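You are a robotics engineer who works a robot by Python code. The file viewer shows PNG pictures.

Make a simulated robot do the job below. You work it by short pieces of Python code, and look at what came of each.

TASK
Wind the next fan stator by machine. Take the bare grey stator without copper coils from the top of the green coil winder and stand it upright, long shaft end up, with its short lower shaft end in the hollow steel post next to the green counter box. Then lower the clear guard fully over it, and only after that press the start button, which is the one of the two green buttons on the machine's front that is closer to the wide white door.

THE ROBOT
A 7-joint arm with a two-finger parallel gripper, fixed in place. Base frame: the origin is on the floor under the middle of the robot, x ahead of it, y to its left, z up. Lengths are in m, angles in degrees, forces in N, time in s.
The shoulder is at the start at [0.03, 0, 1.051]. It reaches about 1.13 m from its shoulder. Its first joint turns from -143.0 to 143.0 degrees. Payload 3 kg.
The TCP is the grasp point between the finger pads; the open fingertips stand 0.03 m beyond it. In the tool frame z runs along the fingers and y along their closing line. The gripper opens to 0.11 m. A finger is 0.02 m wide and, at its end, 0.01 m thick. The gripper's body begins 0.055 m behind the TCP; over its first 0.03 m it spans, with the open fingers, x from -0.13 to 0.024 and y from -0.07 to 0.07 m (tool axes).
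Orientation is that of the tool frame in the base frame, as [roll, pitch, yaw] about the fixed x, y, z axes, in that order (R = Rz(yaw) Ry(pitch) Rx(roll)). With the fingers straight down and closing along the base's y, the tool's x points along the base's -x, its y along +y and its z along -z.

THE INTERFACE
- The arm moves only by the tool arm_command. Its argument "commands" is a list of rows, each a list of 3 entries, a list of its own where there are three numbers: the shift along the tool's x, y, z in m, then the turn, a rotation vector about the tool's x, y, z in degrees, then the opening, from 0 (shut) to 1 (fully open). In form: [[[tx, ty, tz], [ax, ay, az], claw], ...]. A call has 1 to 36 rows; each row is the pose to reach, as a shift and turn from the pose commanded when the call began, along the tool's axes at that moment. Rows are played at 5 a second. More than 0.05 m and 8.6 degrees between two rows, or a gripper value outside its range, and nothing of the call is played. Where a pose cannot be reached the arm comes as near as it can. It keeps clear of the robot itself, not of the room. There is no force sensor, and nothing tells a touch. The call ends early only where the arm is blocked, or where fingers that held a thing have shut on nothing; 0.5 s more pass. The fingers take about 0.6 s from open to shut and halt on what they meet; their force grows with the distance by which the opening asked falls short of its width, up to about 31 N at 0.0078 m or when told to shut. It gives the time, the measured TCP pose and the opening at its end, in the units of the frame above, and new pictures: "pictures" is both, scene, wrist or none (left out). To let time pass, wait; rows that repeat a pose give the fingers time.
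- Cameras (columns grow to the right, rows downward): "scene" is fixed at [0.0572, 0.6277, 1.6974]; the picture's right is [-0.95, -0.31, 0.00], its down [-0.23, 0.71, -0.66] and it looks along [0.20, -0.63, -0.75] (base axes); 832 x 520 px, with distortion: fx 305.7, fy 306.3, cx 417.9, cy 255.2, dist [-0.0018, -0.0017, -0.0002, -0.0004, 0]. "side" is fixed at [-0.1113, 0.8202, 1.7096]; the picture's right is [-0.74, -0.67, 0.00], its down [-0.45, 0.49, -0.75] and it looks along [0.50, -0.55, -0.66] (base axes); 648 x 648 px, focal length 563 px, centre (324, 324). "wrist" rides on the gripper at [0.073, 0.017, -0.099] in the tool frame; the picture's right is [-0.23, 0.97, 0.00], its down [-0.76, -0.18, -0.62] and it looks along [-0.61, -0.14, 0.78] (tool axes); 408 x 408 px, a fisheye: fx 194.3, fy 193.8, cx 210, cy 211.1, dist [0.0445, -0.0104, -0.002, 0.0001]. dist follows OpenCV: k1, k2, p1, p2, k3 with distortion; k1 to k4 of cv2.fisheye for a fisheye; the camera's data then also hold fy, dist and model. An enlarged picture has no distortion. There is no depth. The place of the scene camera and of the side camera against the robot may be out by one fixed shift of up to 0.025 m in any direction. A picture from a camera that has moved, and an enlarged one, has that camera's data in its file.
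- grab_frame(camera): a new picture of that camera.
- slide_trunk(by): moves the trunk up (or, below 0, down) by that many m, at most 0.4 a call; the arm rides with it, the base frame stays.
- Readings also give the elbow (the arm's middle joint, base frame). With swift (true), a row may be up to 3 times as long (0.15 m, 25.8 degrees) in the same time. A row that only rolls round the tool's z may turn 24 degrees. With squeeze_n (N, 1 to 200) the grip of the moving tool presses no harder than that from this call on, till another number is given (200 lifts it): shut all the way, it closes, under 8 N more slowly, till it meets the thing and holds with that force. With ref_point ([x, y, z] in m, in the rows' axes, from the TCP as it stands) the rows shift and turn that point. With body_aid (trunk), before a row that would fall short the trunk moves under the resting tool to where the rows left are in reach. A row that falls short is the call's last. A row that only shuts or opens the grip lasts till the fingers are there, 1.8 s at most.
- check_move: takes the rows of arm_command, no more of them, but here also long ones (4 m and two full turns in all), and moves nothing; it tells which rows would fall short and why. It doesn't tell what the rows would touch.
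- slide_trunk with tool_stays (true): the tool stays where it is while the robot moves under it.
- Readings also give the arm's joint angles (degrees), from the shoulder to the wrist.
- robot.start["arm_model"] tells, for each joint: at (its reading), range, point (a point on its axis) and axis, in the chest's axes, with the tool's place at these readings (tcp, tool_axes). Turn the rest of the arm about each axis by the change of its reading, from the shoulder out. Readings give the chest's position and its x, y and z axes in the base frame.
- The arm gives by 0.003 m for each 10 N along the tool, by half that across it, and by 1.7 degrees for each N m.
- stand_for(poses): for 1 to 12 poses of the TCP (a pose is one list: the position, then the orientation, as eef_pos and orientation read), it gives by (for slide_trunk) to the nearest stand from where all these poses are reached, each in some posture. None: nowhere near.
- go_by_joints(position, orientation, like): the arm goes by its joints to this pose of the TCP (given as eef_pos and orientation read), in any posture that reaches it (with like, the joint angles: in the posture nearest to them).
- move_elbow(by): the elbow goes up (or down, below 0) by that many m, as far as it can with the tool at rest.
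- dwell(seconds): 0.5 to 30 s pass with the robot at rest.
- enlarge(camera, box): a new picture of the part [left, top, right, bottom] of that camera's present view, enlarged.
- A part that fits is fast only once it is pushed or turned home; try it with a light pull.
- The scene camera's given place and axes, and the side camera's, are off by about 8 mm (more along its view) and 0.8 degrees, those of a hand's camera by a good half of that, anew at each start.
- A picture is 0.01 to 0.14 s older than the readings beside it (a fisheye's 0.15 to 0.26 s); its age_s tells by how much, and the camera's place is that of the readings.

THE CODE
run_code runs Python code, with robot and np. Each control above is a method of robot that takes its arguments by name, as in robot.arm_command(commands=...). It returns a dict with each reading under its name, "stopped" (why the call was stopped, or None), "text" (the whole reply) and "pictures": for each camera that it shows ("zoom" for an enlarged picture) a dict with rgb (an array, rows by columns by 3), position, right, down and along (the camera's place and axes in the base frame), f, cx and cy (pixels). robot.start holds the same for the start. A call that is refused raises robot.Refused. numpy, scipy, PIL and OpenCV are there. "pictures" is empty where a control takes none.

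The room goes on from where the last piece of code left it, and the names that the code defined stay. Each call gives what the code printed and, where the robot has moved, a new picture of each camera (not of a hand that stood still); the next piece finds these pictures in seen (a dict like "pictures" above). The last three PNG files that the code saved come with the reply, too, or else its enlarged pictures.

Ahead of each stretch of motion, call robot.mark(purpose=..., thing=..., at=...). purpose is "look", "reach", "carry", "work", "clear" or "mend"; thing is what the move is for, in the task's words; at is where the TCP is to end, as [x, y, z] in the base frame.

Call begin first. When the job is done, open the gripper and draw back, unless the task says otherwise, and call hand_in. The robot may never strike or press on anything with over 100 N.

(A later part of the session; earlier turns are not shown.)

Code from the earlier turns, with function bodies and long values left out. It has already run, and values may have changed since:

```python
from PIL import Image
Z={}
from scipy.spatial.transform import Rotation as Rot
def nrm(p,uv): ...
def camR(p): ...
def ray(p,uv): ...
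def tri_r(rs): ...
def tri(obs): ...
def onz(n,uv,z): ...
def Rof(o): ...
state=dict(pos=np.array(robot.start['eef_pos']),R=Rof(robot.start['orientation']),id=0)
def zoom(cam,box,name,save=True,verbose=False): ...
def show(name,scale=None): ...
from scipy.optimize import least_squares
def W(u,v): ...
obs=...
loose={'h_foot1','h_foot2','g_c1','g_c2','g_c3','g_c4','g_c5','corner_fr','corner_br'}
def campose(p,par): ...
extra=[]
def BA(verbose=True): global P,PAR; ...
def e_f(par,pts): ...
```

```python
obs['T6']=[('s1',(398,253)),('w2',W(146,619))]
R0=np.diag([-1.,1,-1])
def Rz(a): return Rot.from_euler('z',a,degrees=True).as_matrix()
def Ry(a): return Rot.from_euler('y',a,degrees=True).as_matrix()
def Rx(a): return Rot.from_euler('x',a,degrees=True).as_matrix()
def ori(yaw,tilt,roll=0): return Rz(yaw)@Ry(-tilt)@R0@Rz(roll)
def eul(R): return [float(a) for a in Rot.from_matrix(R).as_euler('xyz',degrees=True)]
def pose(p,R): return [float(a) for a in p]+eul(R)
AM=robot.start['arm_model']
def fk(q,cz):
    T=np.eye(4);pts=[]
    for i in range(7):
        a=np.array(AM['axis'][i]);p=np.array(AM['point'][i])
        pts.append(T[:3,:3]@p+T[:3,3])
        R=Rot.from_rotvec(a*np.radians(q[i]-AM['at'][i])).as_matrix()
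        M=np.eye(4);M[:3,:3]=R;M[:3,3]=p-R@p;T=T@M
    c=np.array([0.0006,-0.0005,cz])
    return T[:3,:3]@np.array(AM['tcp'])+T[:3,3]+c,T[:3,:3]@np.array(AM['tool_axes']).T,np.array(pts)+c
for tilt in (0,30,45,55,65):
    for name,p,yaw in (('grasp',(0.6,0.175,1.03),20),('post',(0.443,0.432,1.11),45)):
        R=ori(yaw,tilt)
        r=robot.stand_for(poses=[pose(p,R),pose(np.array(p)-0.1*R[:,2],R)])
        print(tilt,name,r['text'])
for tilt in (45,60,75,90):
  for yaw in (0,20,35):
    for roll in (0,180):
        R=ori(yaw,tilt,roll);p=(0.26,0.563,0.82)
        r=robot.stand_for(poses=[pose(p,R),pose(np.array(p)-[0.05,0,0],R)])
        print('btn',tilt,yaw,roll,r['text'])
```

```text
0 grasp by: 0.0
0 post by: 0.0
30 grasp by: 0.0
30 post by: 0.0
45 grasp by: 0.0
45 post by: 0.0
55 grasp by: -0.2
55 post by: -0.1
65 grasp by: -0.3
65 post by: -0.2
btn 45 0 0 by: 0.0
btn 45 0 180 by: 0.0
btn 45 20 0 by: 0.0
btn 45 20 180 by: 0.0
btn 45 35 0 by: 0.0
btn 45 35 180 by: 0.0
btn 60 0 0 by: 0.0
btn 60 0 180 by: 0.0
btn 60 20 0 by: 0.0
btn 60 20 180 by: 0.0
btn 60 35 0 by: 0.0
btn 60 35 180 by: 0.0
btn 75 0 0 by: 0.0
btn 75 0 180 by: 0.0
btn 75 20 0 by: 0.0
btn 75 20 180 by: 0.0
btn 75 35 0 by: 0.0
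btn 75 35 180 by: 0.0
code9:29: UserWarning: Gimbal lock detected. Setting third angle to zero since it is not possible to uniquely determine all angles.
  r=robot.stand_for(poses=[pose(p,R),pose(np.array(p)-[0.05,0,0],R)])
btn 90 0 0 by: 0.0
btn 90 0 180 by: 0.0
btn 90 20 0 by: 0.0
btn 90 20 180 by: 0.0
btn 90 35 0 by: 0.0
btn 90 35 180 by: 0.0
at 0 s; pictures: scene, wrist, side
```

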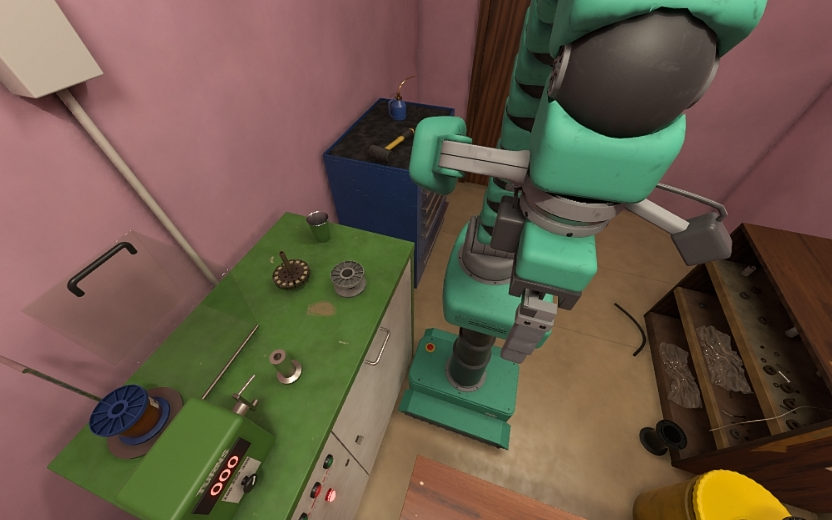

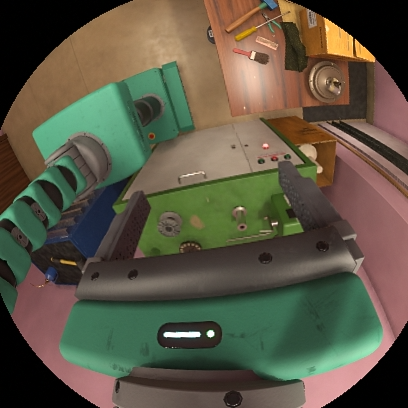

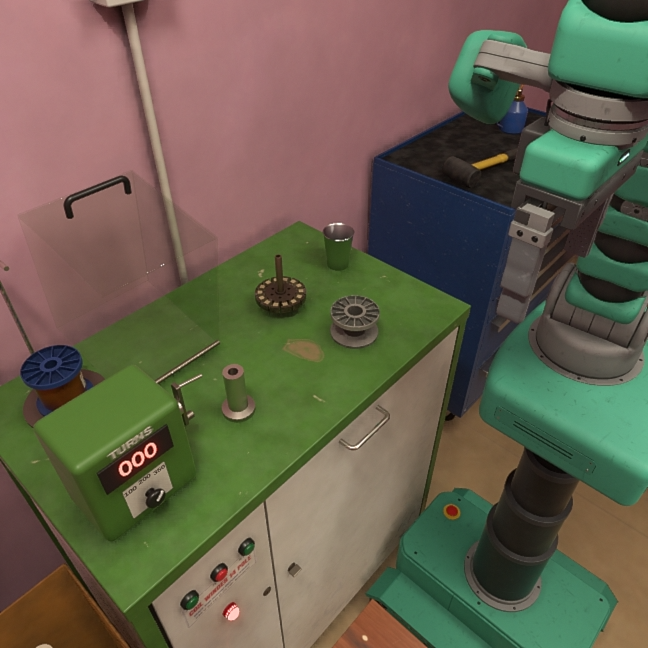

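```python
import warnings; warnings.filterwarnings('ignore')
BA(False)
def cray(n,uv):
    o,R=campose(Z[n],PAR);d=R@nrm(Z[n],uv);return o,d/np.linalg.norm(d)
def ctri(ob): return tri_r([cray(n,uv) for n,uv in ob])
def conz(n,uv,z,ax=2):
    o,d=cray(n,uv); return o+d*(z-o[ax])/d[ax]
def proj(n,X):
    p=Z[n];o,R=campose(p,PAR);c=(np.atleast_2d(X)-o)@R
    fy=p.get('fy',p['f'])
    if p.get('model')=='fisheye':
        r=np.hypot(c[:,0],c[:,1]);th=np.arctan2(r,c[:,2]);k=p['dist']
        td=th*(1+k[0]*th**2+k[1]*th**4+k[2]*th**6+k[3]*th**8);m=c[:,:2]*(td/r)[:,None]
    else: m=c[:,:2]/c[:,2:]
    return m*[p['f'],fy]+[p['cx'],p['cy']]
def box(lo,hi,n=4):
    g=np.meshgrid(*[np.linspace(a,b,n) for a,b in zip(lo,hi)]);return np.stack([a.ravel() for a in g],1)
def hand(w=0.11):
    return np.vstack([box((-0.01,w/2,-0.045),(0.01,w/2+0.015,0.03)),box((-0.01,-w/2-0.015,-0.045),(0.01,-w/2,0.03)),
     box((-0.024,-0.07,-0.10),(0.024,0.07,-0.055)),box((-0.13,-0.045,-0.135),(-0.085,0.045,-0.075)),
     box((0.06,0.0,-0.12),(0.095,0.035,-0.09)),box((-0.045,-0.045,-0.24),(0.045,0.045,-0.10))])
from PIL import ImageDraw
def overlay(n,pts,out,scale=1,col='red'):
    im=Image.fromarray(Z[n]['rgb']);im=im.resize((im.width*scale,im.height*scale),Image.BICUBIC);d=ImageDraw.Draw(im)
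    for u,v in proj(n,pts)*scale: d.ellipse([u-1.5,v-1.5,u+.5,v+.5],fill=col)
    im.save(out)
H=hand()@state['R'].T+state['pos']
overlay('scene0',H,'o1.png');overlay('side0',H,'o2.png')
rng=np.array(AM['range'])
def ik(p,R,q0,cz=1.1362):
    def f(q):
        a,b,_=fk(q,cz);return np.concatenate([(a-p)*100,Rot.from_matrix(b@R.T).as_rotvec()*30,0.002*(q-q0)*[1,3,2,4,1,3,1]*0.3])
    s=least_squares(f,np.clip(q0,rng[:,0]+.01,rng[:,1]-.01),bounds=(rng[:,0],rng[:,1]));return s.x,np.linalg.norm(s.fun[:6])
for tilt in (35,45):
    for name,p,yaw in (('grasp',(0.6,0.175,1.03),20),('post',(0.443,0.432,1.11),45)):
        R=ori(yaw,tilt)
        for b in (0,0.1):
            q,e=ik(np.array(p)-b*R[:,2],R,np.array([-yaw,10,0,30,0,0,0.]))
            print(tilt,name,b,q.round(1),round(e,3),fk(q,1.1362)[2][3:6].round(2).tolist())
```

```text
big T7 s1 [-0.9547  1.5287]
cost 19.590008389439994
scene [-0.0017 -0.0035  0.0021] [0.0031 0.2898 0.3063] sd [0.0045 0.0048 0.0041] [0.2336 0.2517 0.2851]
side [ 0.001  -0.0003 -0.0017] [ 0.3766 -0.2777  0.3071] sd [0.0046 0.005  0.0042] [0.2138 0.2236 0.2855]
w [0.0031 0.0009 0.0001] [-0.2313  0.1743  0.1413] sd [0.0021 0.003  0.0029] [0.2524 0.2235 0.2801]
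common [-0.0029 -0.0182  0.0019]
pose 0 [-0.  0. -0.] [ 0.0162  0.0084 -0.0117]
35 grasp 0 [-20.9  19.4   4.9  18.3   0.1   4.6  -9.2] 0.0 [[0.42, 0.1, 1.41], [0.48, 0.12, 1.36], [0.49, 0.14, 1.19]]
35 grasp 0.1 [-19.3  15.    3.   22.7  -3.9   3.2  -2.6] 0.0 [[0.38, 0.09, 1.5], [0.43, 0.11, 1.45], [0.44, 0.12, 1.27]]
35 post 0 [-45.7  16.1  -1.4  18.8  -0.2   7.2   3.6] 0.0 [[0.29, 0.28, 1.48], [0.33, 0.32, 1.44], [0.36, 0.35, 1.27]]
35 post 0.1 [-45.9  11.5  -1.3  22.2   1.    7.3   2.3] 0.0 [[0.25, 0.24, 1.56], [0.29, 0.28, 1.52], [0.32, 0.31, 1.35]]
45 grasp 0 [-20.5  20.1   2.   19.8  -9.4  -1.5   5.8] 0.0 [[0.42, 0.12, 1.4], [0.47, 0.14, 1.34], [0.47, 0.13, 1.17]]
45 grasp 0.1 [-18.5  16.3   1.8  25.   -5.5  -4.6   0.6] 0.0 [[0.4, 0.1, 1.47], [0.43, 0.12, 1.41], [0.4, 0.1, 1.24]]
45 post 0 [-44.1  16.5  -2.4  20.5   4.2   1.2  -0.1] 0.0 [[0.29, 0.28, 1.47], [0.33, 0.32, 1.42], [0.35, 0.33, 1.25]]
45 post 0.1 [-45.6  12.3  -1.4  24.9   2.9  -0.5   0.3] 0.0 [[0.25, 0.24, 1.55], [0.29, 0.28, 1.5], [0.3, 0.28, 1.32]]
at 0 s; pictures: o1.png, o2.png
```

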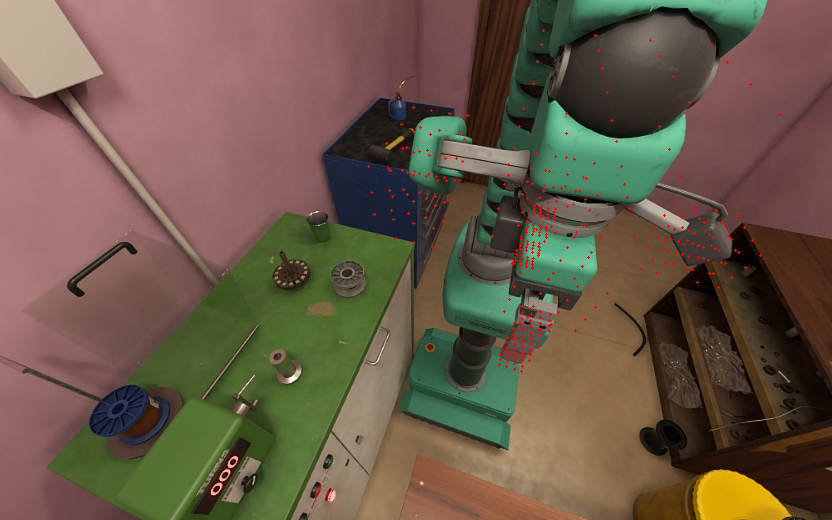

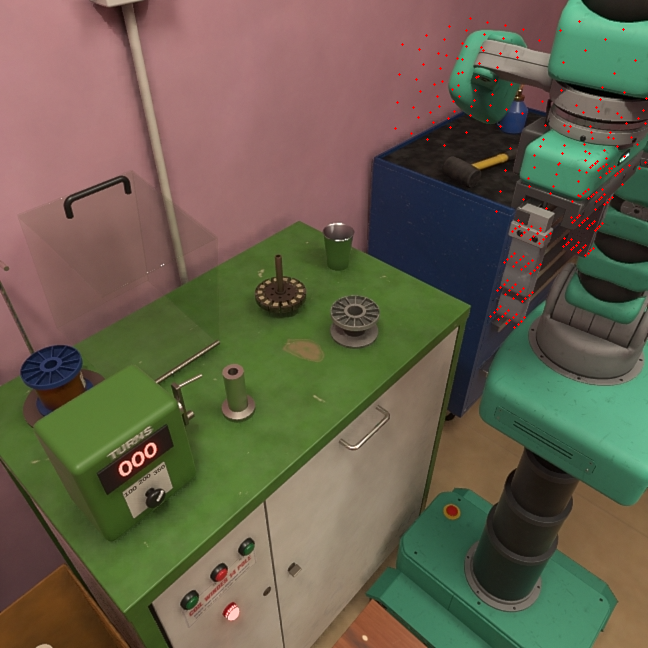

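```python
from scipy.spatial.transform import Slerp
last=robot.start
def upd(r):
    global last
    last=r
    state.update(pos=np.array(r['eef_pos']),R=Rof(r['orientation']),id=state['id']+1)
    print(r['text'] if r['stopped'] else {k:r[k] for k in('t','eef_pos','orientation','grip_width','joint angles','elbow','chest position')})
def rows_of(path,base=None):
    p0,Rb=(state['pos'],state['R']) if base is None else base
    return [[[float(a) for a in Rb.T@(p-p0)],[float(a) for a in Rot.from_matrix(Rb.T@R).as_rotvec(degrees=True)],float(np.clip(g,0,1))] for p,R,g in path]
def steps(path):
    pp=[(state['pos'],state['R'],0)]+list(path)
    return max(np.linalg.norm(a[0]-b[0]) for a,b in zip(pp,pp[1:])),max(np.degrees(Rot.from_matrix(a[1].T@b[1]).magnitude()) for a,b in zip(pp,pp[1:]))
def slerp(A,B,s): return A@Rot.from_rotvec(s*Rot.from_matrix(A.T@B).as_rotvec()).as_matrix()
def ease(n):
    t=np.arange(1,n+1)/n; return 0.5*t+0.5*(3*t*t-2*t**3)
def ease2(n):
    t=np.arange(1,n+1)/n; return 0.15*t+0.85*(3*t*t-2*t**3)
def bez(c,s):
    c=[np.array(a,float) for a in c]
    while len(c)>1: c=[a+(b-a)*s for a,b in zip(c,c[1:])]
    return c[0]
def bez_u(c):
    ss=np.linspace(0,1,200);pts=np.array([bez(c,s) for s in ss]);L=np.r_[0,np.cumsum(np.linalg.norm(np.diff(pts,axis=0),axis=1))]
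    return lambda u: bez(c,np.interp(u*L[-1],L,ss))
def play(path,base=None,**kw):
    r=robot.arm_command(commands=rows_of(path,base),**kw);upd(r);return r
def boxdist(pts,o,A,lo,hi):
    q=(pts-o)@A;d=np.maximum(np.maximum(np.array(lo)-q,q-np.array(hi)),0);return np.linalg.norm(d,axis=1).min()
GU=dict(o=np.array([0.601,0,0.935]),ang=80,L=0.27,H=0.235,y=(0.343,0.562))
def gdist(pts,ang=None):
    a=np.radians(GU['ang'] if ang is None else ang)
    A=np.array([[-np.cos(a),0,np.sin(a)],[0,1,0],[np.sin(a),0,np.cos(a)]]).T
    return boxdist(pts,GU['o'],A,(0,GU['y'][0],0),(GU['L'],GU['y'][1],GU['H']))
Rg=ori(20,45);pg=np.array([0.6,0.175,1.025]);pre=pg-0.10*Rg[:,2]
f=bez_u([state['pos'],(0.24,0.42,1.43),pre-0.17*Rg[:,2]+[0,0.04,0],pre])
path=[(f(s),slerp(state['R'],Rg,s),1-0.4*s) for s in ease2(24)]
print(steps(path),min(gdist(hand()@R.T+p) for p,R,g in path))
print(robot.check_move(commands=rows_of(path))['text'])
```

```text
(np.float64(0.04222996662879139), np.float64(2.898556036862291)) 0.1228776307472336
every row is in reach
at 0 s; pictures: scene, wrist, side
```

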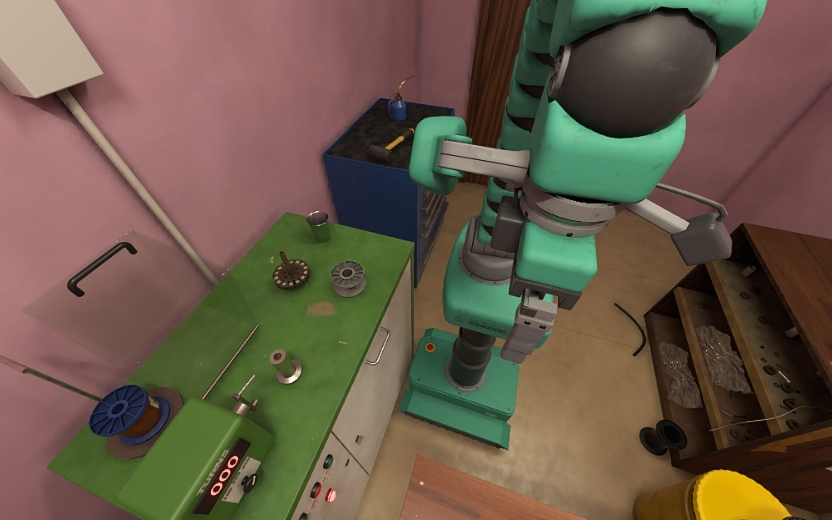

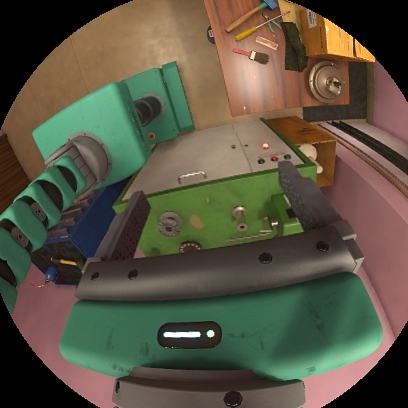

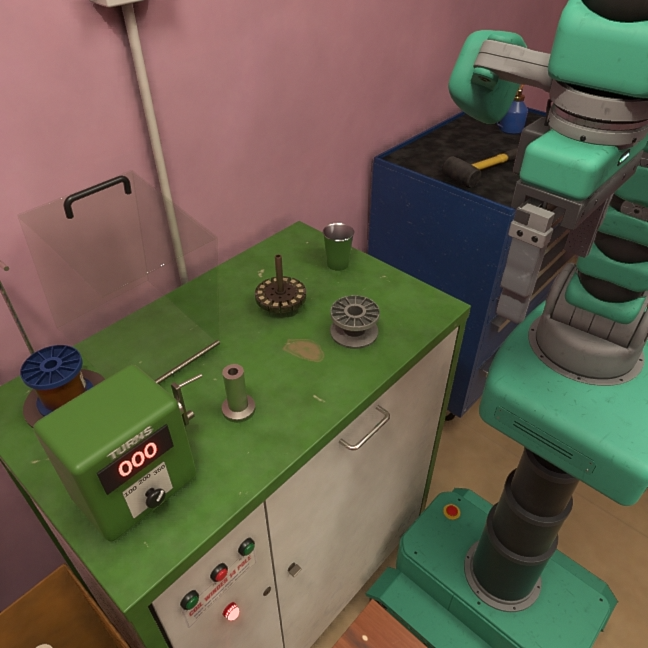

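```python
robot.mark(purpose='reach',thing='bare grey stator',at=[float(a) for a in pg])
r=play(path)
def snap(tag):
    for c in('scene','side','wrist'):
        p=robot.grab_frame(camera=c)['pictures'][c];p['tool']=dict(state);p['cam']=c;Z[c+tag]=p
snap('1')
print(pre,eul(Rg))
```

```text
{'t': 6.0, 'eef_pos': [0.5344, 0.1499, 1.0929], 'orientation': [179.4, 44.8, -160.3], 'grip_width': 0.0682, 'joint angles': [-15.6, 5.7, -18.8, 36.6, -31.6, -13.3, 57.3], 'elbow': [0.2584, 0.1704, 1.4546], 'chest position': [0.001, -0.0005, 1.1365]}
[0.5336 0.1508 1.0957] [-180.0, 45.0, -160.00000000000003]
at 6 s; pictures: scene, wrist, side
```

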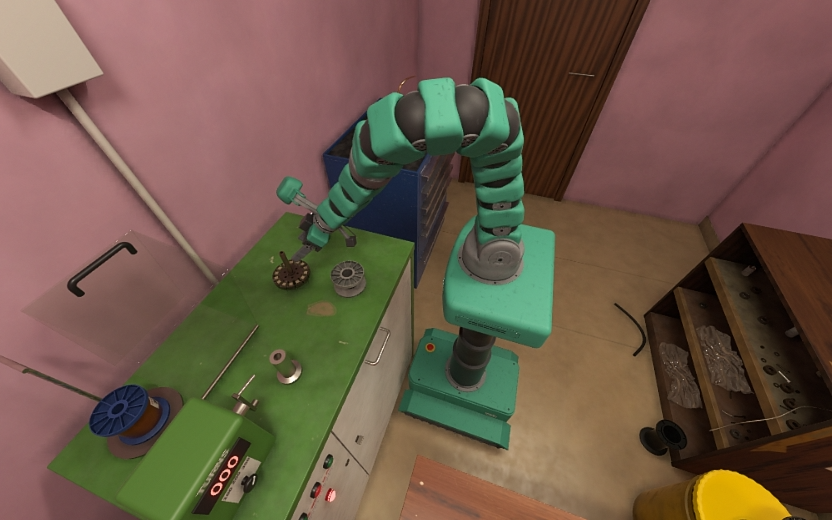

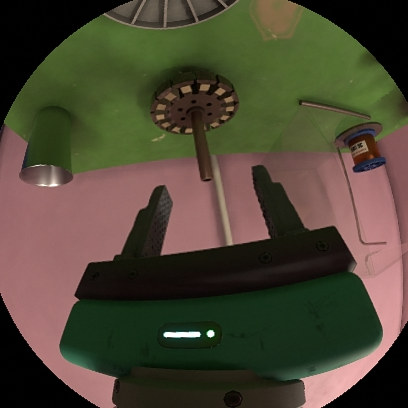

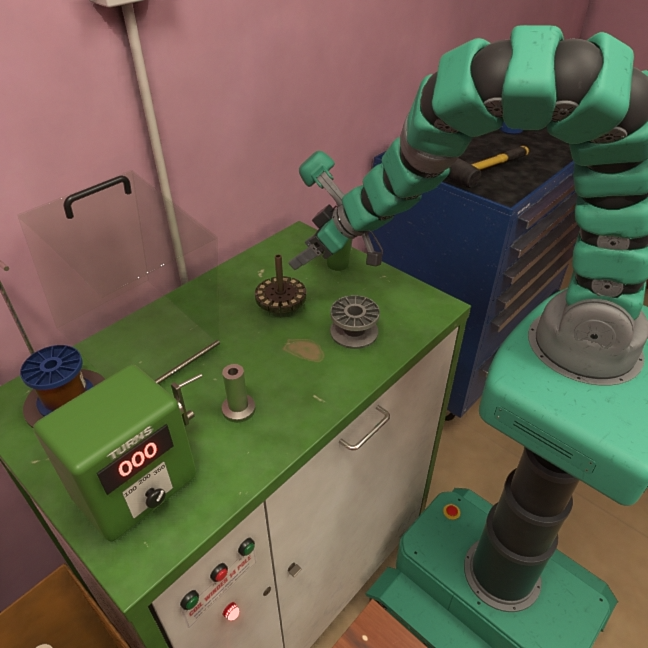

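```python
zoom('wrist',[132,58,262,188],'w7')
zoom('wrist',[240,0,390,150],'w8')
zoom('side',[270,190,378,298],'s8')
```

```text
at 6 s; pictures: w7.png, w8.png, s8.png
```

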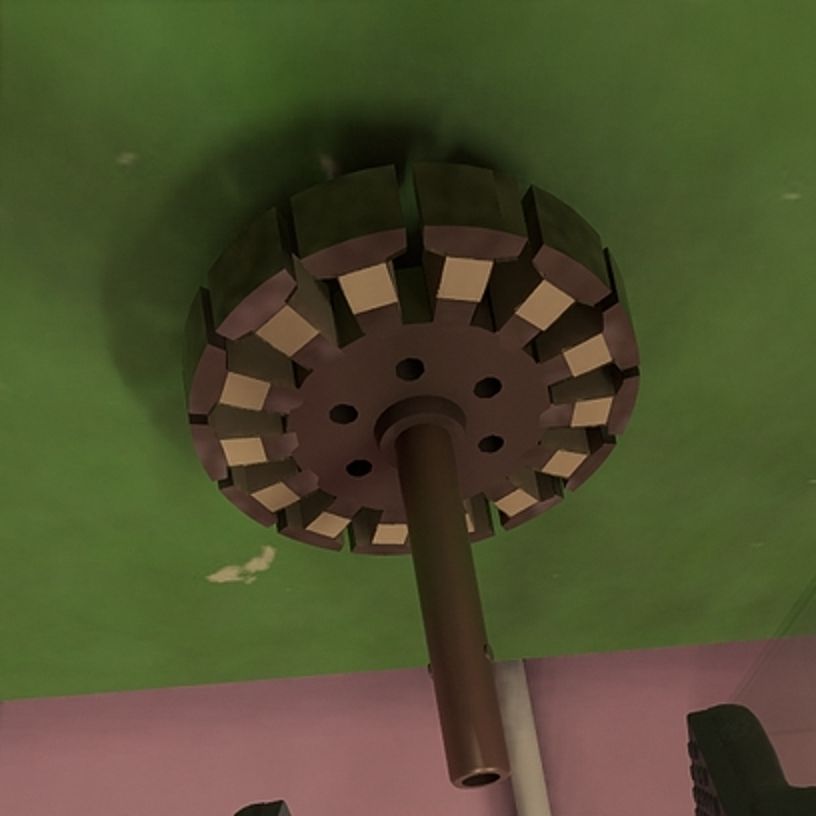

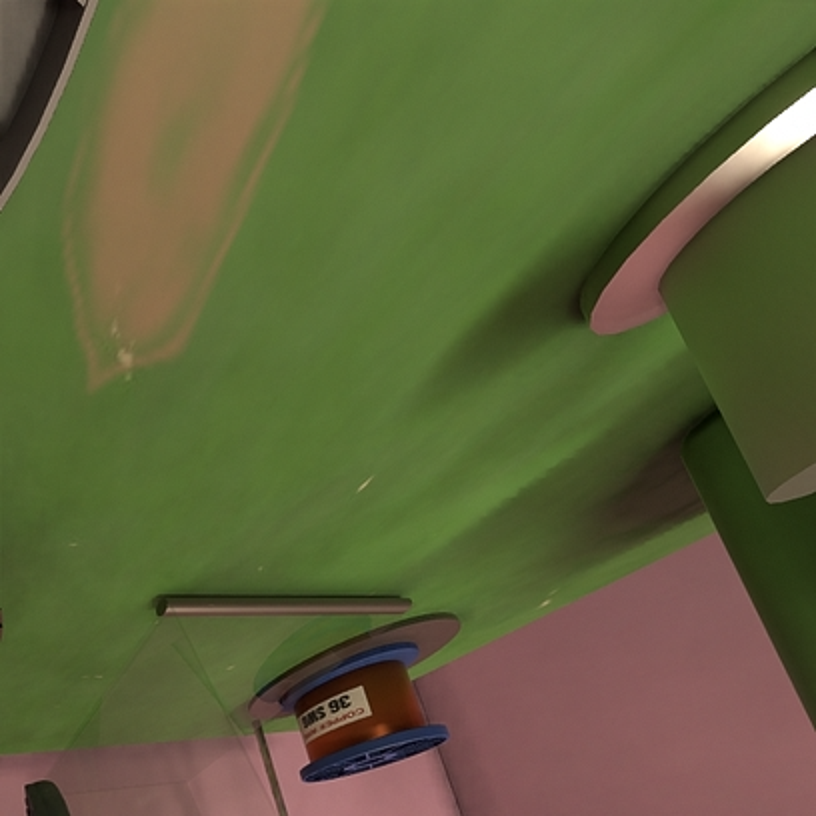

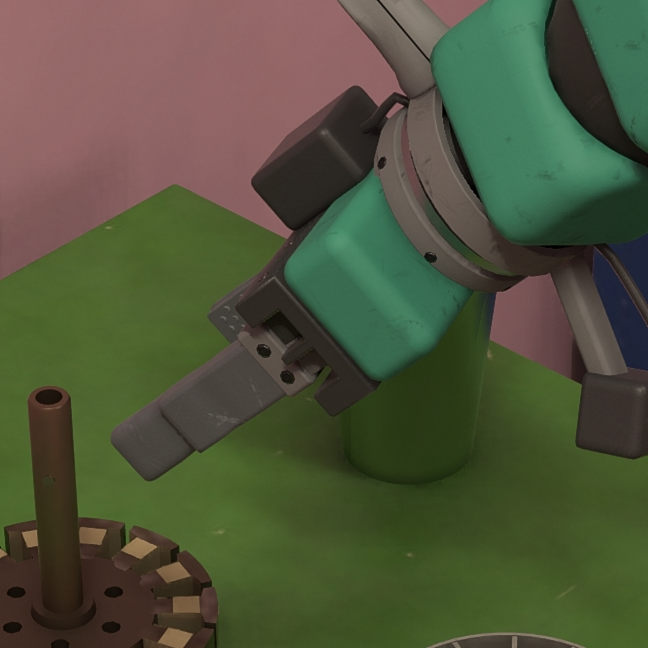

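```python
zoom('wrist',[10,40,160,190],'w9')
zoom('wrist',[110,140,320,300],'w10')
zoom('scene',[240,205,378,292],'c8')
```

```text
at 6 s; pictures: w9.png, w10.png, c8.png
```

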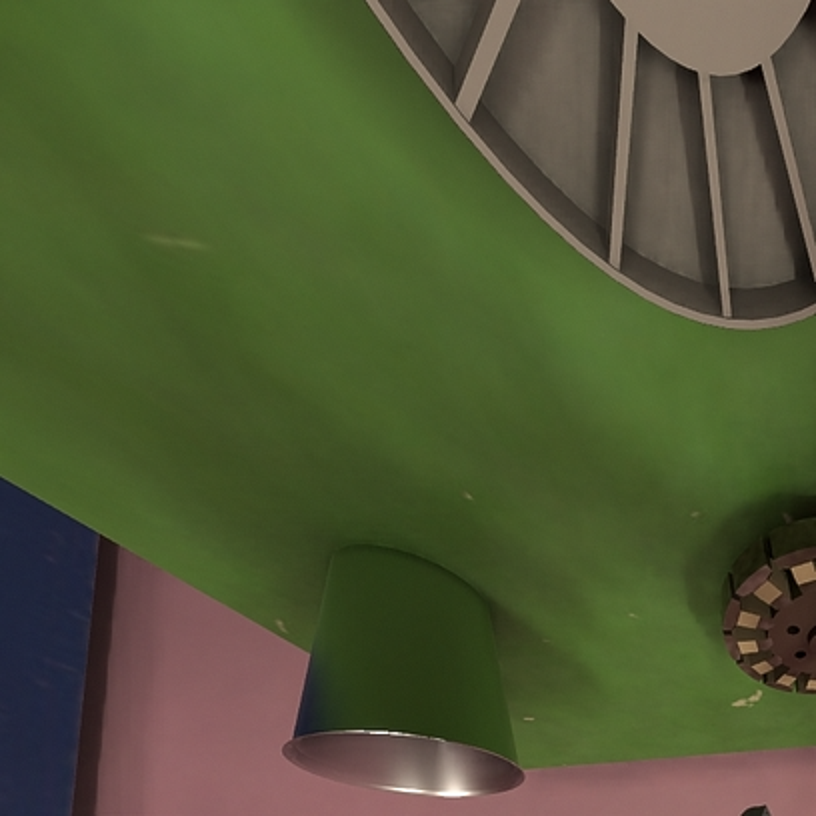

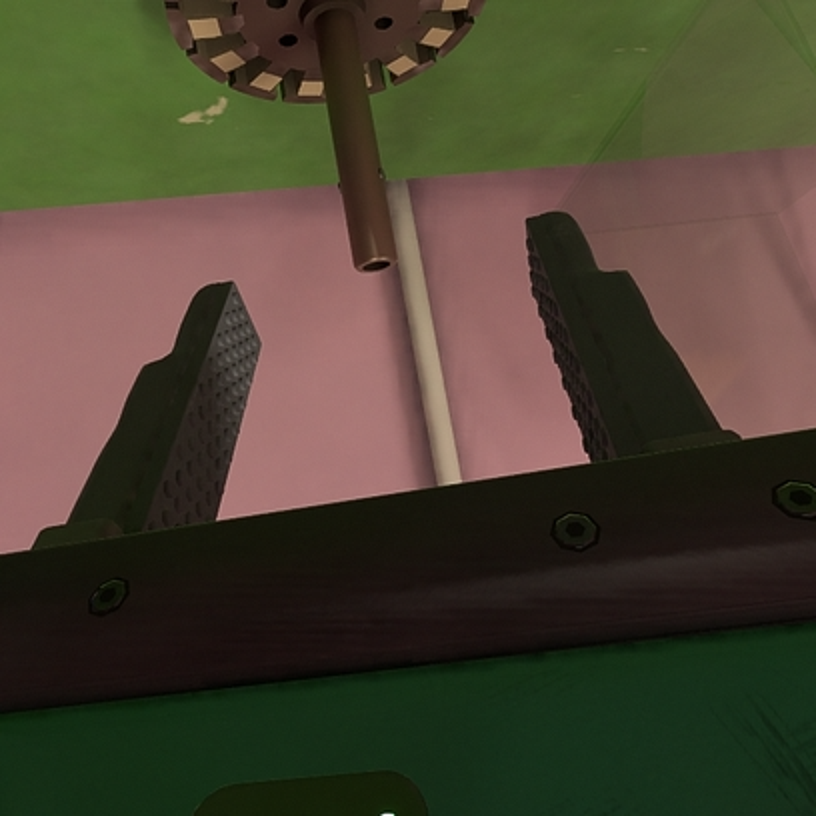

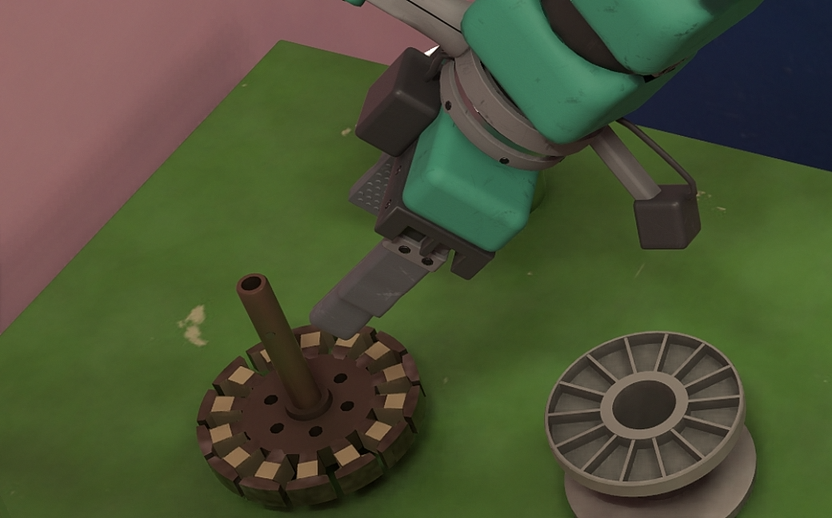

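```python
def add(k,*o): obs.setdefault(k,[]).extend(o)
add('shaft_top',('w7',W(480,777)),('c8',(251.5,283)),('s8',(49.5,397)))
add('st_hole1',('w7',W(410,369)),('c8',(347.5,406)))
add('st_hole2',('w7',W(488,387)),('c8',(316.5,431.5)))
add('st_hole3',('w7',W(343,413)),('c8',(340.5,378)))
add('st_hole4',('w7',W(491,443)),('c8',(277.5,428.5)))
add('hinge_end',('w8',W(162,606)))
add('hinge_end2',('w8',W(408,605)),('w3',W(625,552)));loose.add('hinge_end2')
add('T2',('w8',W(365,485)))
add('T3',('w8',W(260,568)))
add('T6',('w9',W(468,496)),('s8',(410,555)))
add('T5',('w9',W(529,719)),('c8',(346,131)))
add('T7',('w8',W(88,393)));loose.add('T7')
add('T9',('w7',W(126,159)),('s7',(500,378)),('c8',(446,381)),('w2',W(336,594)))
add('T10',('w9',W(633,616)),('s7',(471,256)),('w2',W(281,699)))
add('T11',('w7',W(792,196)),('s7',(186,579)),('w2',W(685,543)))
add('fs1_1',('s8',(264,350.5)),('c8',(404.5,249.5)))
add('fs2_1',('s8',(287,377)),('c8',(427.5,261)))
S0=Z['w1']['tool'];S1=Z['w7']['tool']
def totool(S,X,par):
    d=par['poses'].get(S['id'],np.zeros(6));R=Rot.from_rotvec(d[3:]).as_matrix()@S['R']
    return R.T@(X-S['pos']-d[:3])
def e_f(par,pts):
    a=[totool(S0,pts[k],par)-[0,0.055,0] for k in('fscrew1','fscrew2')]
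    b=[totool(S1,pts[k],par)-[0,0.0341,0] for k in('fs1_1','fs2_1')]
    r=[(a[0][0]+a[1][0])/2/0.0005,(a[0][1]-a[1][1])/0.0003,(a[0][2]-a[1][2])/0.0003]
    return r+list((a[0]-b[0])/0.0005)+list((a[1]-b[1])/0.0005)
def wray_tool(n,uv,par):
    p=Z[n];S=p['tool'];o=S['R'].T@(np.array(p['position'])-S['pos'])+par['w'][:3]
    d=Rot.from_rotvec(par['w'][3:]).as_matrix()@S['R'].T@camR(p)@nrm(p,uv);return o,d/np.linalg.norm(d)
def tips(par):
    out=[]
    for n,uv,y in(('w10',W(232,282),-0.0341),('w10',W(261,346),-0.0341),('w10',W(526,219),0.0341),('w4',W(565,514),0.055)):
        o,d=wray_tool(n,uv,par);out.append(o+d*(0.03-o[2])/d[2])
    return np.array(out)
extra[:]=[e_f]
BA()
print(tips(PAR))
```

```text
big st_hole1 c1 [ 1.9169 -0.2566]
  big hinge_end c2 [1.883  0.0107]
  big T7 s1 [-8.0036 -9.7768]
  big T7 c1 [-7.2399 -7.8233]
  big T7 w2 [-2.7311  8.3135]
  big T7 w8 [31.6969 -4.9319]
cost 93.88347804076835
scene [-0.0005 -0.0045  0.0028] [-0.4178  0.2125  0.3903] sd [0.004  0.0043 0.0041] [0.1112 0.1544 0.1238]
side [-0.0006  0.0019 -0.0018] [ 0.0125 -0.2954  0.3786] sd [0.0041 0.0043 0.0042] [0.1058 0.1471 0.1256]
w [ 0.0043  0.0012 -0.0019] [0.0891 0.2057 0.0825] sd [0.001  0.003  0.0025] [0.1146 0.1571 0.1307]
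common [-0.0042 -0.0105  0.0039]
pose 0 [ 0.     -0.      0.0001] [ 0.0281  0.0241 -0.0052]
pose 1 [-0.      0.     -0.0001] [-0.0107 -0.0143 -0.0282]
shaft_top [0.6118 0.1694 1.0463] [0.002  0.003  0.0018]
st_hole1 [0.592  0.1651 0.9534] [0.0022 0.003  0.0019]
st_hole2 [0.5979 0.1847 0.9535] [0.0022 0.003  0.0019]
st_hole3 [0.6059 0.1499 0.9533] [0.0022 0.003  0.0019]
st_hole4 [0.6181 0.1892 0.9534] [0.0022 0.003  0.0019]
st_hole5 [0.6354 0.1714 0.9503] [0.0039 0.004  0.0039]
spool_top [0.433  0.1307 0.9771] [0.0023 0.0032 0.0025]
post_top [0.4525 0.4306 1.0162] [0.0017 0.0028 0.0022]
hinge_end [0.6135 0.346  0.9239] [0.0021 0.0029 0.002 ]
pin_end [0.4511 0.4918 1.0557] [0.0016 0.0028 0.0021]
btn [0.2894 0.5633 0.8036] [0.0019 0.0029 0.0027]
btn_red [0.2888 0.6223 0.8038] [0.0019 0.0029 0.0027]
btn3 [0.2896 0.6816 0.8021] [0.0019 0.0028 0.0027]
key [0.3005 0.5343 0.5748] [0.0026 0.003  0.0033]
lab1 [0.3017 0.5472 0.7163] [0.0022 0.0029 0.0029]
lab2 [0.3005 0.6979 0.718 ] [0.0022 0.0029 0.0029]
corner_fr [ 0.3011 -0.1091  0.9176] [0.0075 0.018  0.0178]
corner_br [ 0.8378 -0.114   0.9122] [0.0202 0.0194 0.0179]
T1 [0.3691 0.4824 0.916 ] [0.0016 0.0028 0.0021]
T2 [0.5438 0.4126 0.9161] [0.002  0.0029 0.0021]
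T3 [0.5925 0.4025 0.9158] [0.0021 0.0029 0.002 ]
T4 [0.635  0.3623 0.916 ] [0.0023 0.0029 0.0021]
T5 [ 0.744  -0.0482  0.9159] [0.0031 0.0033 0.0021]
T6 [0.5736 0.023  0.916 ] [0.0025 0.0032 0.0021]
T7 [0.5172 0.2631 0.9154] [0.0028 0.0034 0.0021]
T8 [0.3207 0.5425 0.9156] [0.0016 0.0028 0.0021]
h_foot1 [0.7442 0.3914 1.2329] [0.0148 0.0068 0.0091]
h_foot2 [0.7458 0.5013 1.2309] [0.0119 0.0043 0.0074]
g_c1 [0.7964 0.3469 1.2404] [0.0175 0.0083 0.01  ]
g_c2 [0.7946 0.5632 1.2423] [0.0115 0.0036 0.0067]
g_c3 [0.5668 0.3423 1.1918] [0.0115 0.0077 0.0099]
g_c4 [0.856  0.3435 0.9547] [0.0203 0.0091 0.017 ]
g_c5 [0.8385 0.5626 0.9699] [0.0143 0.004  0.012 ]
estop [ 0.1991 -0.0589  0.2471] [0.0046 0.0068 0.0106]
bench_c [0.0925 0.4772 0.7773] [0.002  0.0031 0.0038]
bench_spot [0.0644 0.5299 0.7774] [0.002  0.0031 0.0036]
fscrew1 [0.0103 0.4794 1.503 ] [0.0007 0.0031 0.0024]
fscrew2 [-0.0008  0.4793  1.5029] [0.0007 0.0031 0.0024]
hinge_end2 [0.611  0.5578 0.9251] [0.0026 0.0031 0.0029]
T9 [0.5777 0.1096 0.9159] [0.0023 0.003  0.002 ]
T10 [0.6386 0.0625 0.916 ] [0.0026 0.0031 0.0021]
T11 [0.5806 0.2654 0.9164] [0.0021 0.0029 0.002 ]
fs1_1 [0.4912 0.1869 1.1289] [0.0019 0.0031 0.0019]
fs2_1 [0.4839 0.1842 1.1211] [0.0019 0.0031 0.0019]
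[[ 0.0112 -0.0337  0.03  ]
 [-0.0079 -0.0335  0.03  ]
 [ 0.0115  0.0344  0.03  ]
 [ 0.0093  0.0541  0.03  ]]
at 6 s; pictures: none, as the robot has not moved
```

```python
obs['T7']=obs['T7'][:3]
def e_t(par,pts):
    t=tips(par)
    return [(t[0,1]+t[2,1])/2/0.0003,(t[0,0]+t[1,0])/2/0.0007,(t[0,0]-t[2,0])/0.0005,(t[2,1]-t[0,1]-0.0682)/0.0007]
extra[:]=[e_f,e_t]
BA(False);print(tips(PAR))
for k in('shaft_top','st_hole3','st_hole4','post_top','T1','btn','hinge_end'):print(k,P[k])
hub=(P['st_hole3']+P['st_hole4'])/2;print('hub',hub)
s=(1.013-hub[2])/(P['shaft_top'][2]-hub[2]);pg=hub+s*(P['shaft_top']-hub);print(pg,state['R'].T@(pg-state['pos']))
f=bez_u([state['pos'],pg-0.06*Rg[:,2],pg])
path=[(f(s),slerp(state['R'],Rg,s),0.6-0.2*s) for s in ease2(8)]
print(steps(path),robot.check_move(commands=rows_of(path))['text'])
```

```text
big st_hole1 c1 [ 1.8754 -0.262 ]
  big hinge_end c2 [1.8544 0.0091]
cost 29.562430201836214
scene [-0.0007 -0.0045  0.0029] [-0.3574  0.1548  0.3488] sd [0.004  0.0043 0.0041] [0.1077 0.117  0.1008]
side [-0.0003  0.0016 -0.0017] [ 0.0753 -0.3536  0.3378] sd [0.004  0.0043 0.0041] [0.1013 0.1128 0.1023]
w [ 0.0035  0.0009 -0.0025] [0.0582 0.1812 0.1396] sd [0.0007 0.0004 0.0011] [0.1099 0.1311 0.1135]
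common [-0.004  -0.0117  0.0043]
pose 0 [ 0. -0.  0.] [ 0.0299  0.0306 -0.0013]
pose 1 [-0.  0. -0.] [-0.0084 -0.0068 -0.0381]
[[ 0.01   -0.0342  0.03  ]
 [-0.0091 -0.034   0.03  ]
 [ 0.0103  0.0342  0.03  ]
 [ 0.008   0.054   0.03  ]]
shaft_top [0.6115 0.169  1.0477]
st_hole3 [0.6056 0.1497 0.9549]
st_hole4 [0.6178 0.1889 0.955 ]
post_top [0.4524 0.4301 1.0181]
T1 [0.3693 0.4819 0.9179]
btn [0.29   0.5629 0.8056]
hinge_end [0.6134 0.3455 0.9256]
hub [0.6117 0.1693 0.955 ]
[0.6116 0.1691 1.013 ] [ 0.0002 -0.0091  0.1124]
(np.float64(0.019725221199051075), np.float64(0.08489917185674764)) every row is in reach
at 6 s; pictures: scene, wrist, side
```

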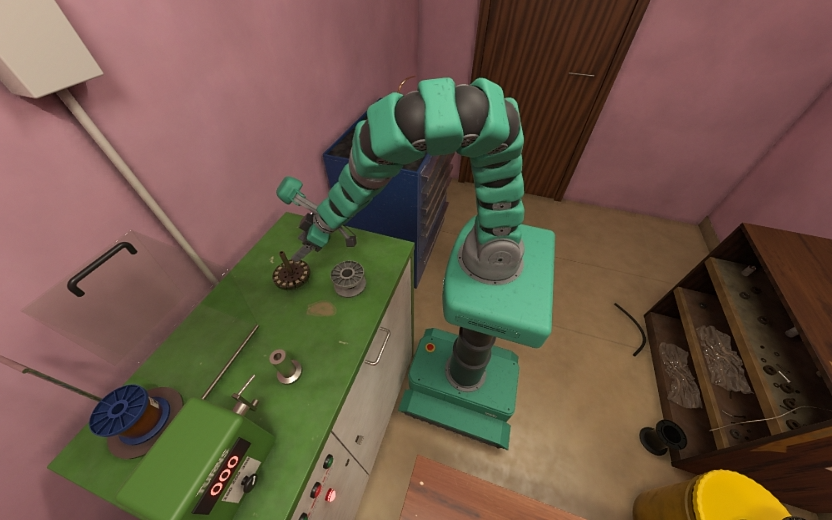

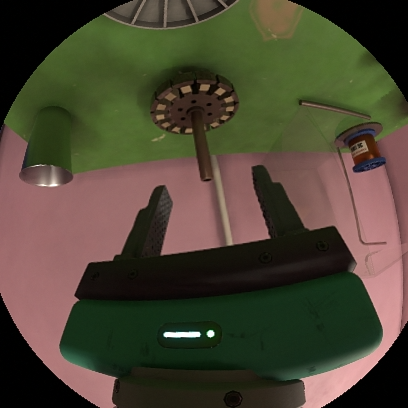

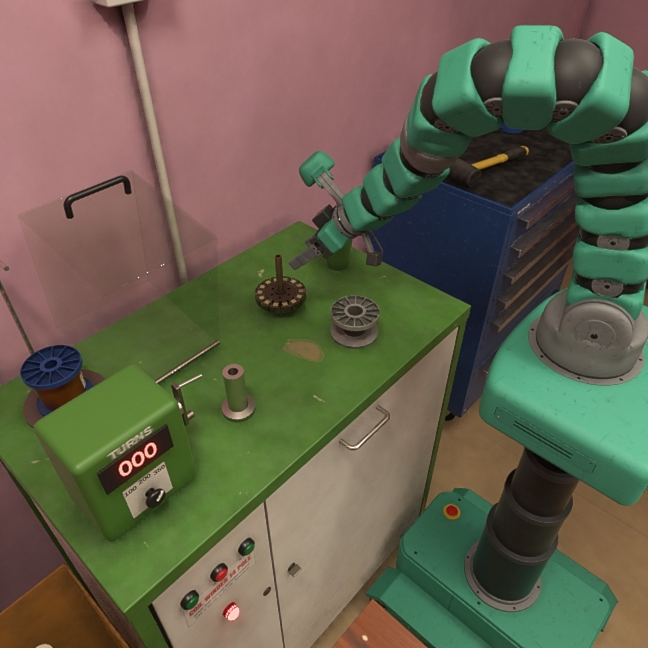

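```python
robot.mark(purpose='reach',thing='bare grey stator',at=[float(a) for a in pg])
r=play(path);snap('2')
zoom('wrist',[90,30,330,270],'w11')
zoom('wrist',[110,10,270,170],'w12')
zoom('side',[240,215,348,323],'s9')
```

```text
{'t': 7.9, 'eef_pos': [0.6093, 0.168, 1.0145], 'orientation': [-179.7, 45.0, -160.1], 'grip_width': 0.045, 'joint angles': [-8.5, 11.5, -22.9, 32.3, -21.5, -13.0, 55.1], 'elbow': [0.3333, 0.1807, 1.3788], 'chest position': [-0.0002, 0.0003, 1.1353]}
at 8 s; pictures: scene, wrist, side, w11.png, w12.png, s9.png
```

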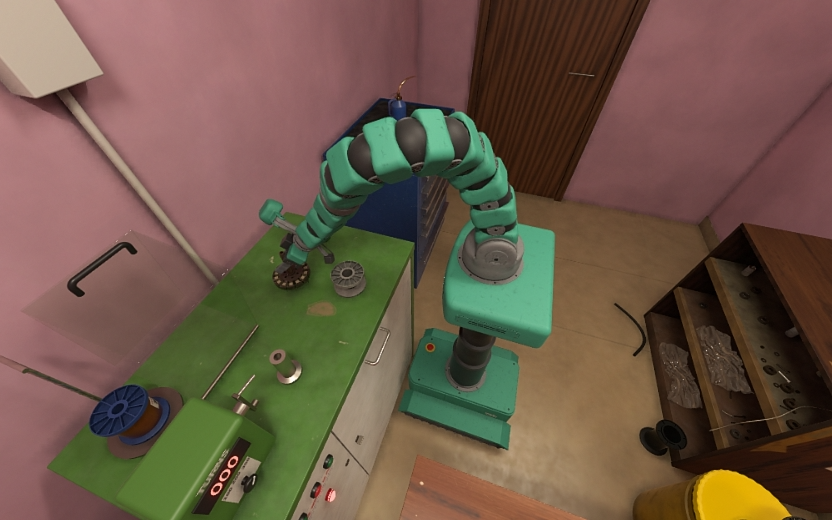

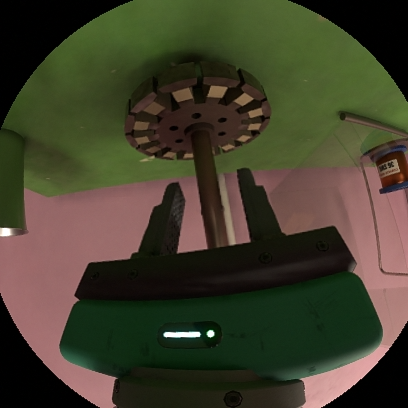

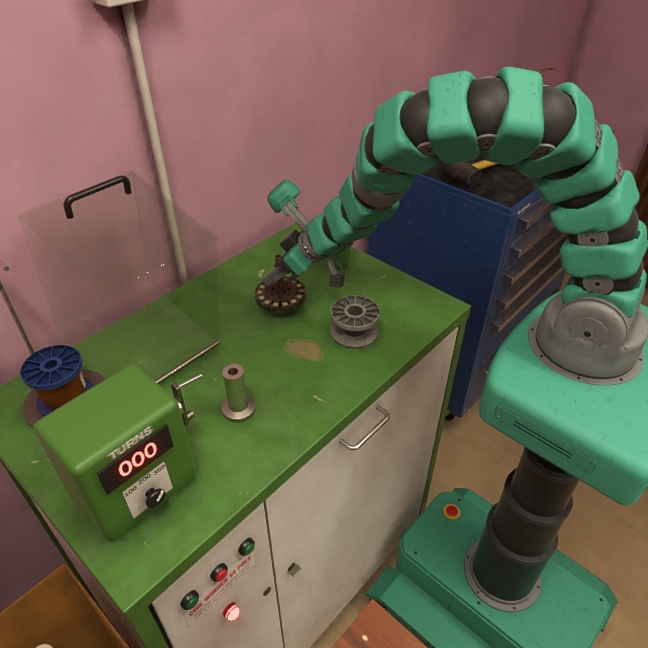

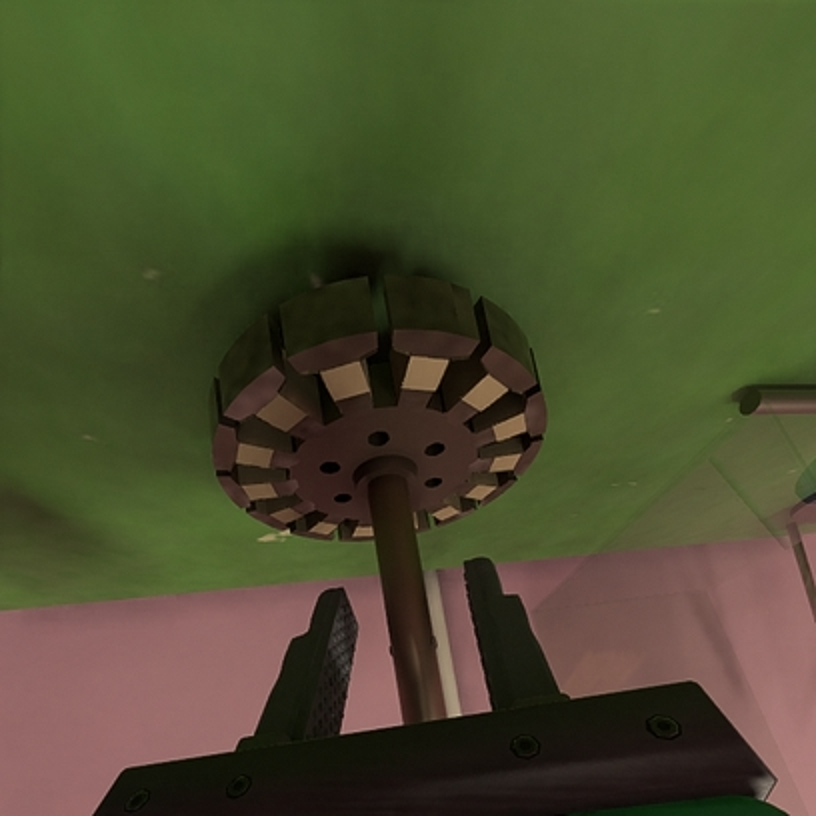

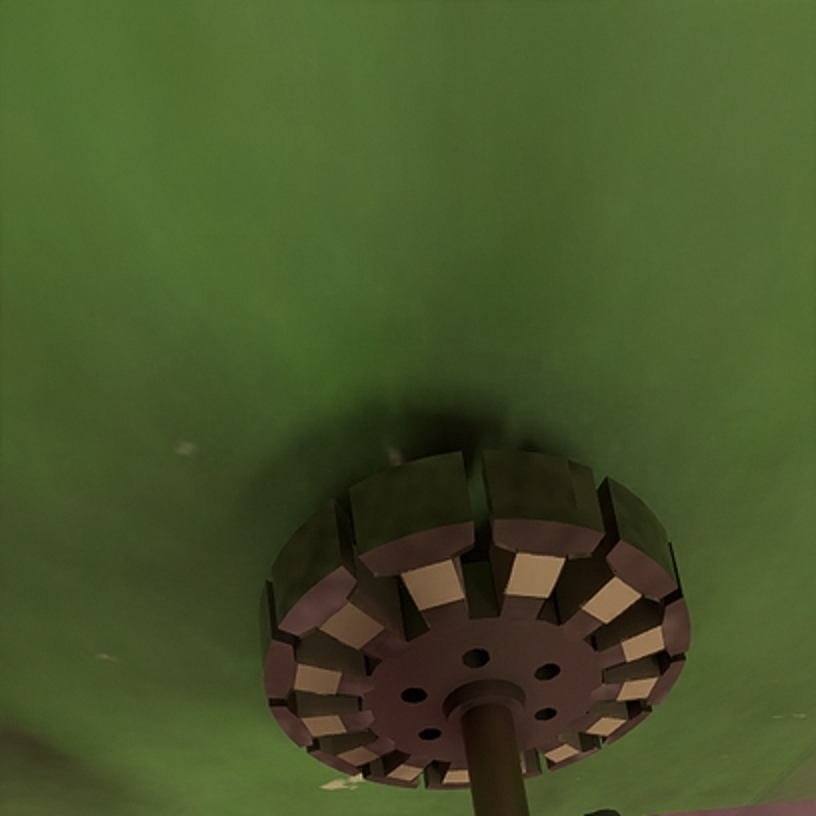

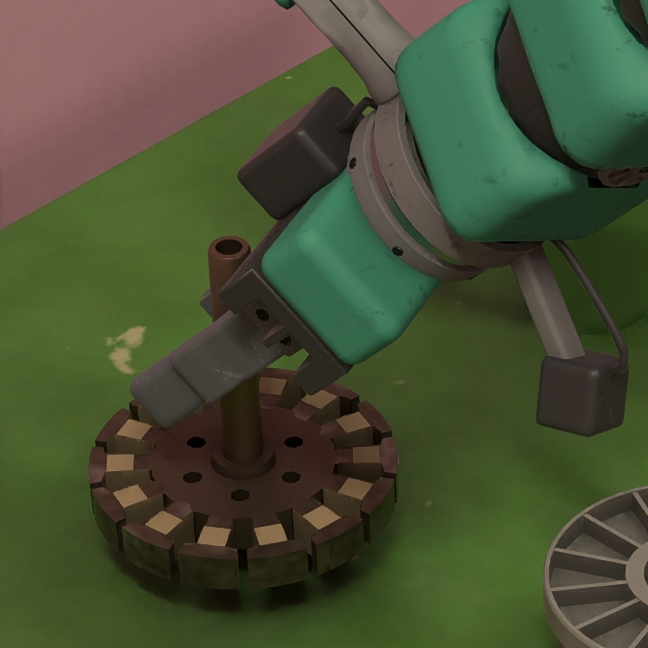

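```python
import inspect
PS=(0.001,0.22)
TOOLPTS=set()
def BA(verbose=True):
    global PAR,P
    names=list(obs); ids=sorted({Z[n]['tool']['id'] for k,o in obs.items() for n,_ in o if Z[n]['cam']=='wrist' or k in TOOLPTS})
    def init(k):
        if k in P: return P[k]
        if k in TOOLPTS:
            rs=[]
            for n,uv in obs[k]:
                o,d=cray(n,uv);S=Z[n]['tool'];rs.append((S['R'].T@(o-S['pos']),S['R'].T@d))
            return tri_r(rs)[0]
        return ctri(obs[k])[0]
    x0=np.concatenate([PAR['scene'],PAR['side'],PAR['w'],PAR['common']]+[PAR['poses'].get(i,np.zeros(6)) for i in ids]+[init(k) for k in names])
    pre=[(k,n,nrm(Z[n],uv)) for k in names for n,uv in obs[k]]
    def unpack(x):
        par=dict(scene=x[:6],side=x[6:12],w=x[12:18],common=x[18:21],poses={i:x[21+6*j:27+6*j] for j,i in enumerate(ids)})
        pts=dict(zip(names,x[21+6*len(ids):].reshape(-1,3)));return par,pts
    def res(x,rep=False):
        par,pts=unpack(x);r=[];cp={}
        for k,n,m in pre:
            key=(Z[n]['cam'],Z[n]['tool']['id'] if Z[n]['cam']=='wrist' else 0)
            if key not in cp: cp[key]=campose(Z[n],par)
            X=pts[k]
            if k in TOOLPTS: X=fromtool(Z[n]['tool'],X,par)
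            o,R=cp[key];c=R.T@(X-o)
            e=(c[:2]/c[2]-m[:2])*Z[n]['f']
            s=(0.5 if Z[n]['cam']=='wrist' else 0.9)*(3 if k in loose else 1)
            if rep and np.linalg.norm(e/s)>2.2: print('  big',k,n,e)
            r+=list(e/s)
        for c in('scene','side'): r+=list(par[c][:3]/0.006)+list(par[c][3:]/np.radians(0.6))
        r+=list(par['w'][:3]/0.003)+list(par['w'][3:]/np.radians(0.35))+list(par['common']/0.012)
        for d in par['poses'].values(): r+=list(d[:3]/PS[0])+list(d[3:]/np.radians(PS[1]))
        tz=np.array([pts[k][2] for k in names if k[0]=='T']); r+=list((tz-tz.mean())/0.0003)
        for f in extra: r+=list(f(par,pts))
        return np.array(r)
    s=least_squares(res,x0,loss='soft_l1',f_scale=2,x_scale=0.01,max_nfev=25)
    PAR,P=unpack(s.x);res(s.x,True)
    print('cost',s.cost)
    for c in('scene','side','w'):print(c,PAR[c][:3],np.degrees(PAR[c][3:]))
    print('common',PAR['common'])
    for i,d in PAR['poses'].items(): print('pose',i,d[:3],np.degrees(d[3:]))
    if verbose:
        for k in (names if verbose is True else verbose): print(k,P[k])
def truepose(S,par=None):
    par=par or PAR
    d=par['poses'].get(S['id'],np.zeros(6));return S['pos']+d[:3],Rot.from_rotvec(d[3:]).as_matrix()@S['R']
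def fromtool(S,X,par=None):
    p,R=truepose(S,par);return p+R@X
add('st_hole1',('w12',W(475.5,658)));add('st_hole2',('w12',W(547,671.5)));add('st_hole3',('w12',W(414,695)));add('st_hole4',('w12',W(545.5,714)))
add('st_hole6',('w12',W(429,734)),('w7',W(358.5,468)))
add('T9',('w12',W(185,448)));add('T10',('w12',W(105,657)));add('T11',('w11',W(654,311)));add('hinge_end',('w11',W(750,401)))
add('ring1',('s8',(382,162)),('c8',(448,105)),('s9',(353,162)));add('ring2',('s8',(430,257)),('c8',(504,160.5)),('s9',(397.5,251)))
TOOLPTS|={'ring1','ring2'}
import time;t0=time.time()
BA(['shaft_top','st_hole1','st_hole2','st_hole3','st_hole4','st_hole6','post_top','T1','btn','hinge_end','ring1','ring2','pin_end']);print(time.time()-t0)
S2=dict(state)
hub=(P['st_hole3']+P['st_hole4']+P['st_hole2']+P['st_hole6'])/4
print(hub,totool(S2,hub,PAR),totool(S2,P['shaft_top'],PAR))
```

```text
cost 40.689016121718865
scene [-0.0003 -0.0047  0.0027] [-0.3804  0.2464  0.4101]
side [-0.0007  0.0021 -0.0015] [ 0.0442 -0.2595  0.3931]
w [ 0.0038  0.0007 -0.0028] [0.0365 0.2263 0.0563]
common [-0.004  -0.01    0.0047]
pose 0 [-0.      0.0002  0.0001] [0.0249 0.0723 0.0004]
pose 1 [ 0.0012 -0.     -0.0018] [0.121  0.037  0.0214]
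pose 2 [-0.0011 -0.0001  0.0016] [-0.1457  0.0568 -0.1012]
shaft_top [0.6131 0.1694 1.0453]
st_hole1 [0.5931 0.1652 0.9523]
st_hole2 [0.5991 0.1849 0.9523]
st_hole3 [0.6069 0.1501 0.9524]
st_hole4 [0.6192 0.1894 0.9523]
st_hole6 [0.6293 0.1548 0.951 ]
post_top [0.4533 0.4311 1.0156]
T1 [0.3697 0.4831 0.9152]
btn [0.2897 0.5642 0.8027]
hinge_end [0.6148 0.3464 0.9225]
ring1 [-0.0267  0.0211 -0.1045]
ring2 [ 0.0031  0.0329 -0.1038]
pin_end [0.4519 0.4925 1.0551]
2.2469756603240967
[0.6136 0.1698 0.952 ] [0.0412 0.0003 0.0495] [-0.0243 -0.0004 -0.0171]
at 8 s; pictures: none, as the robot has not moved
```

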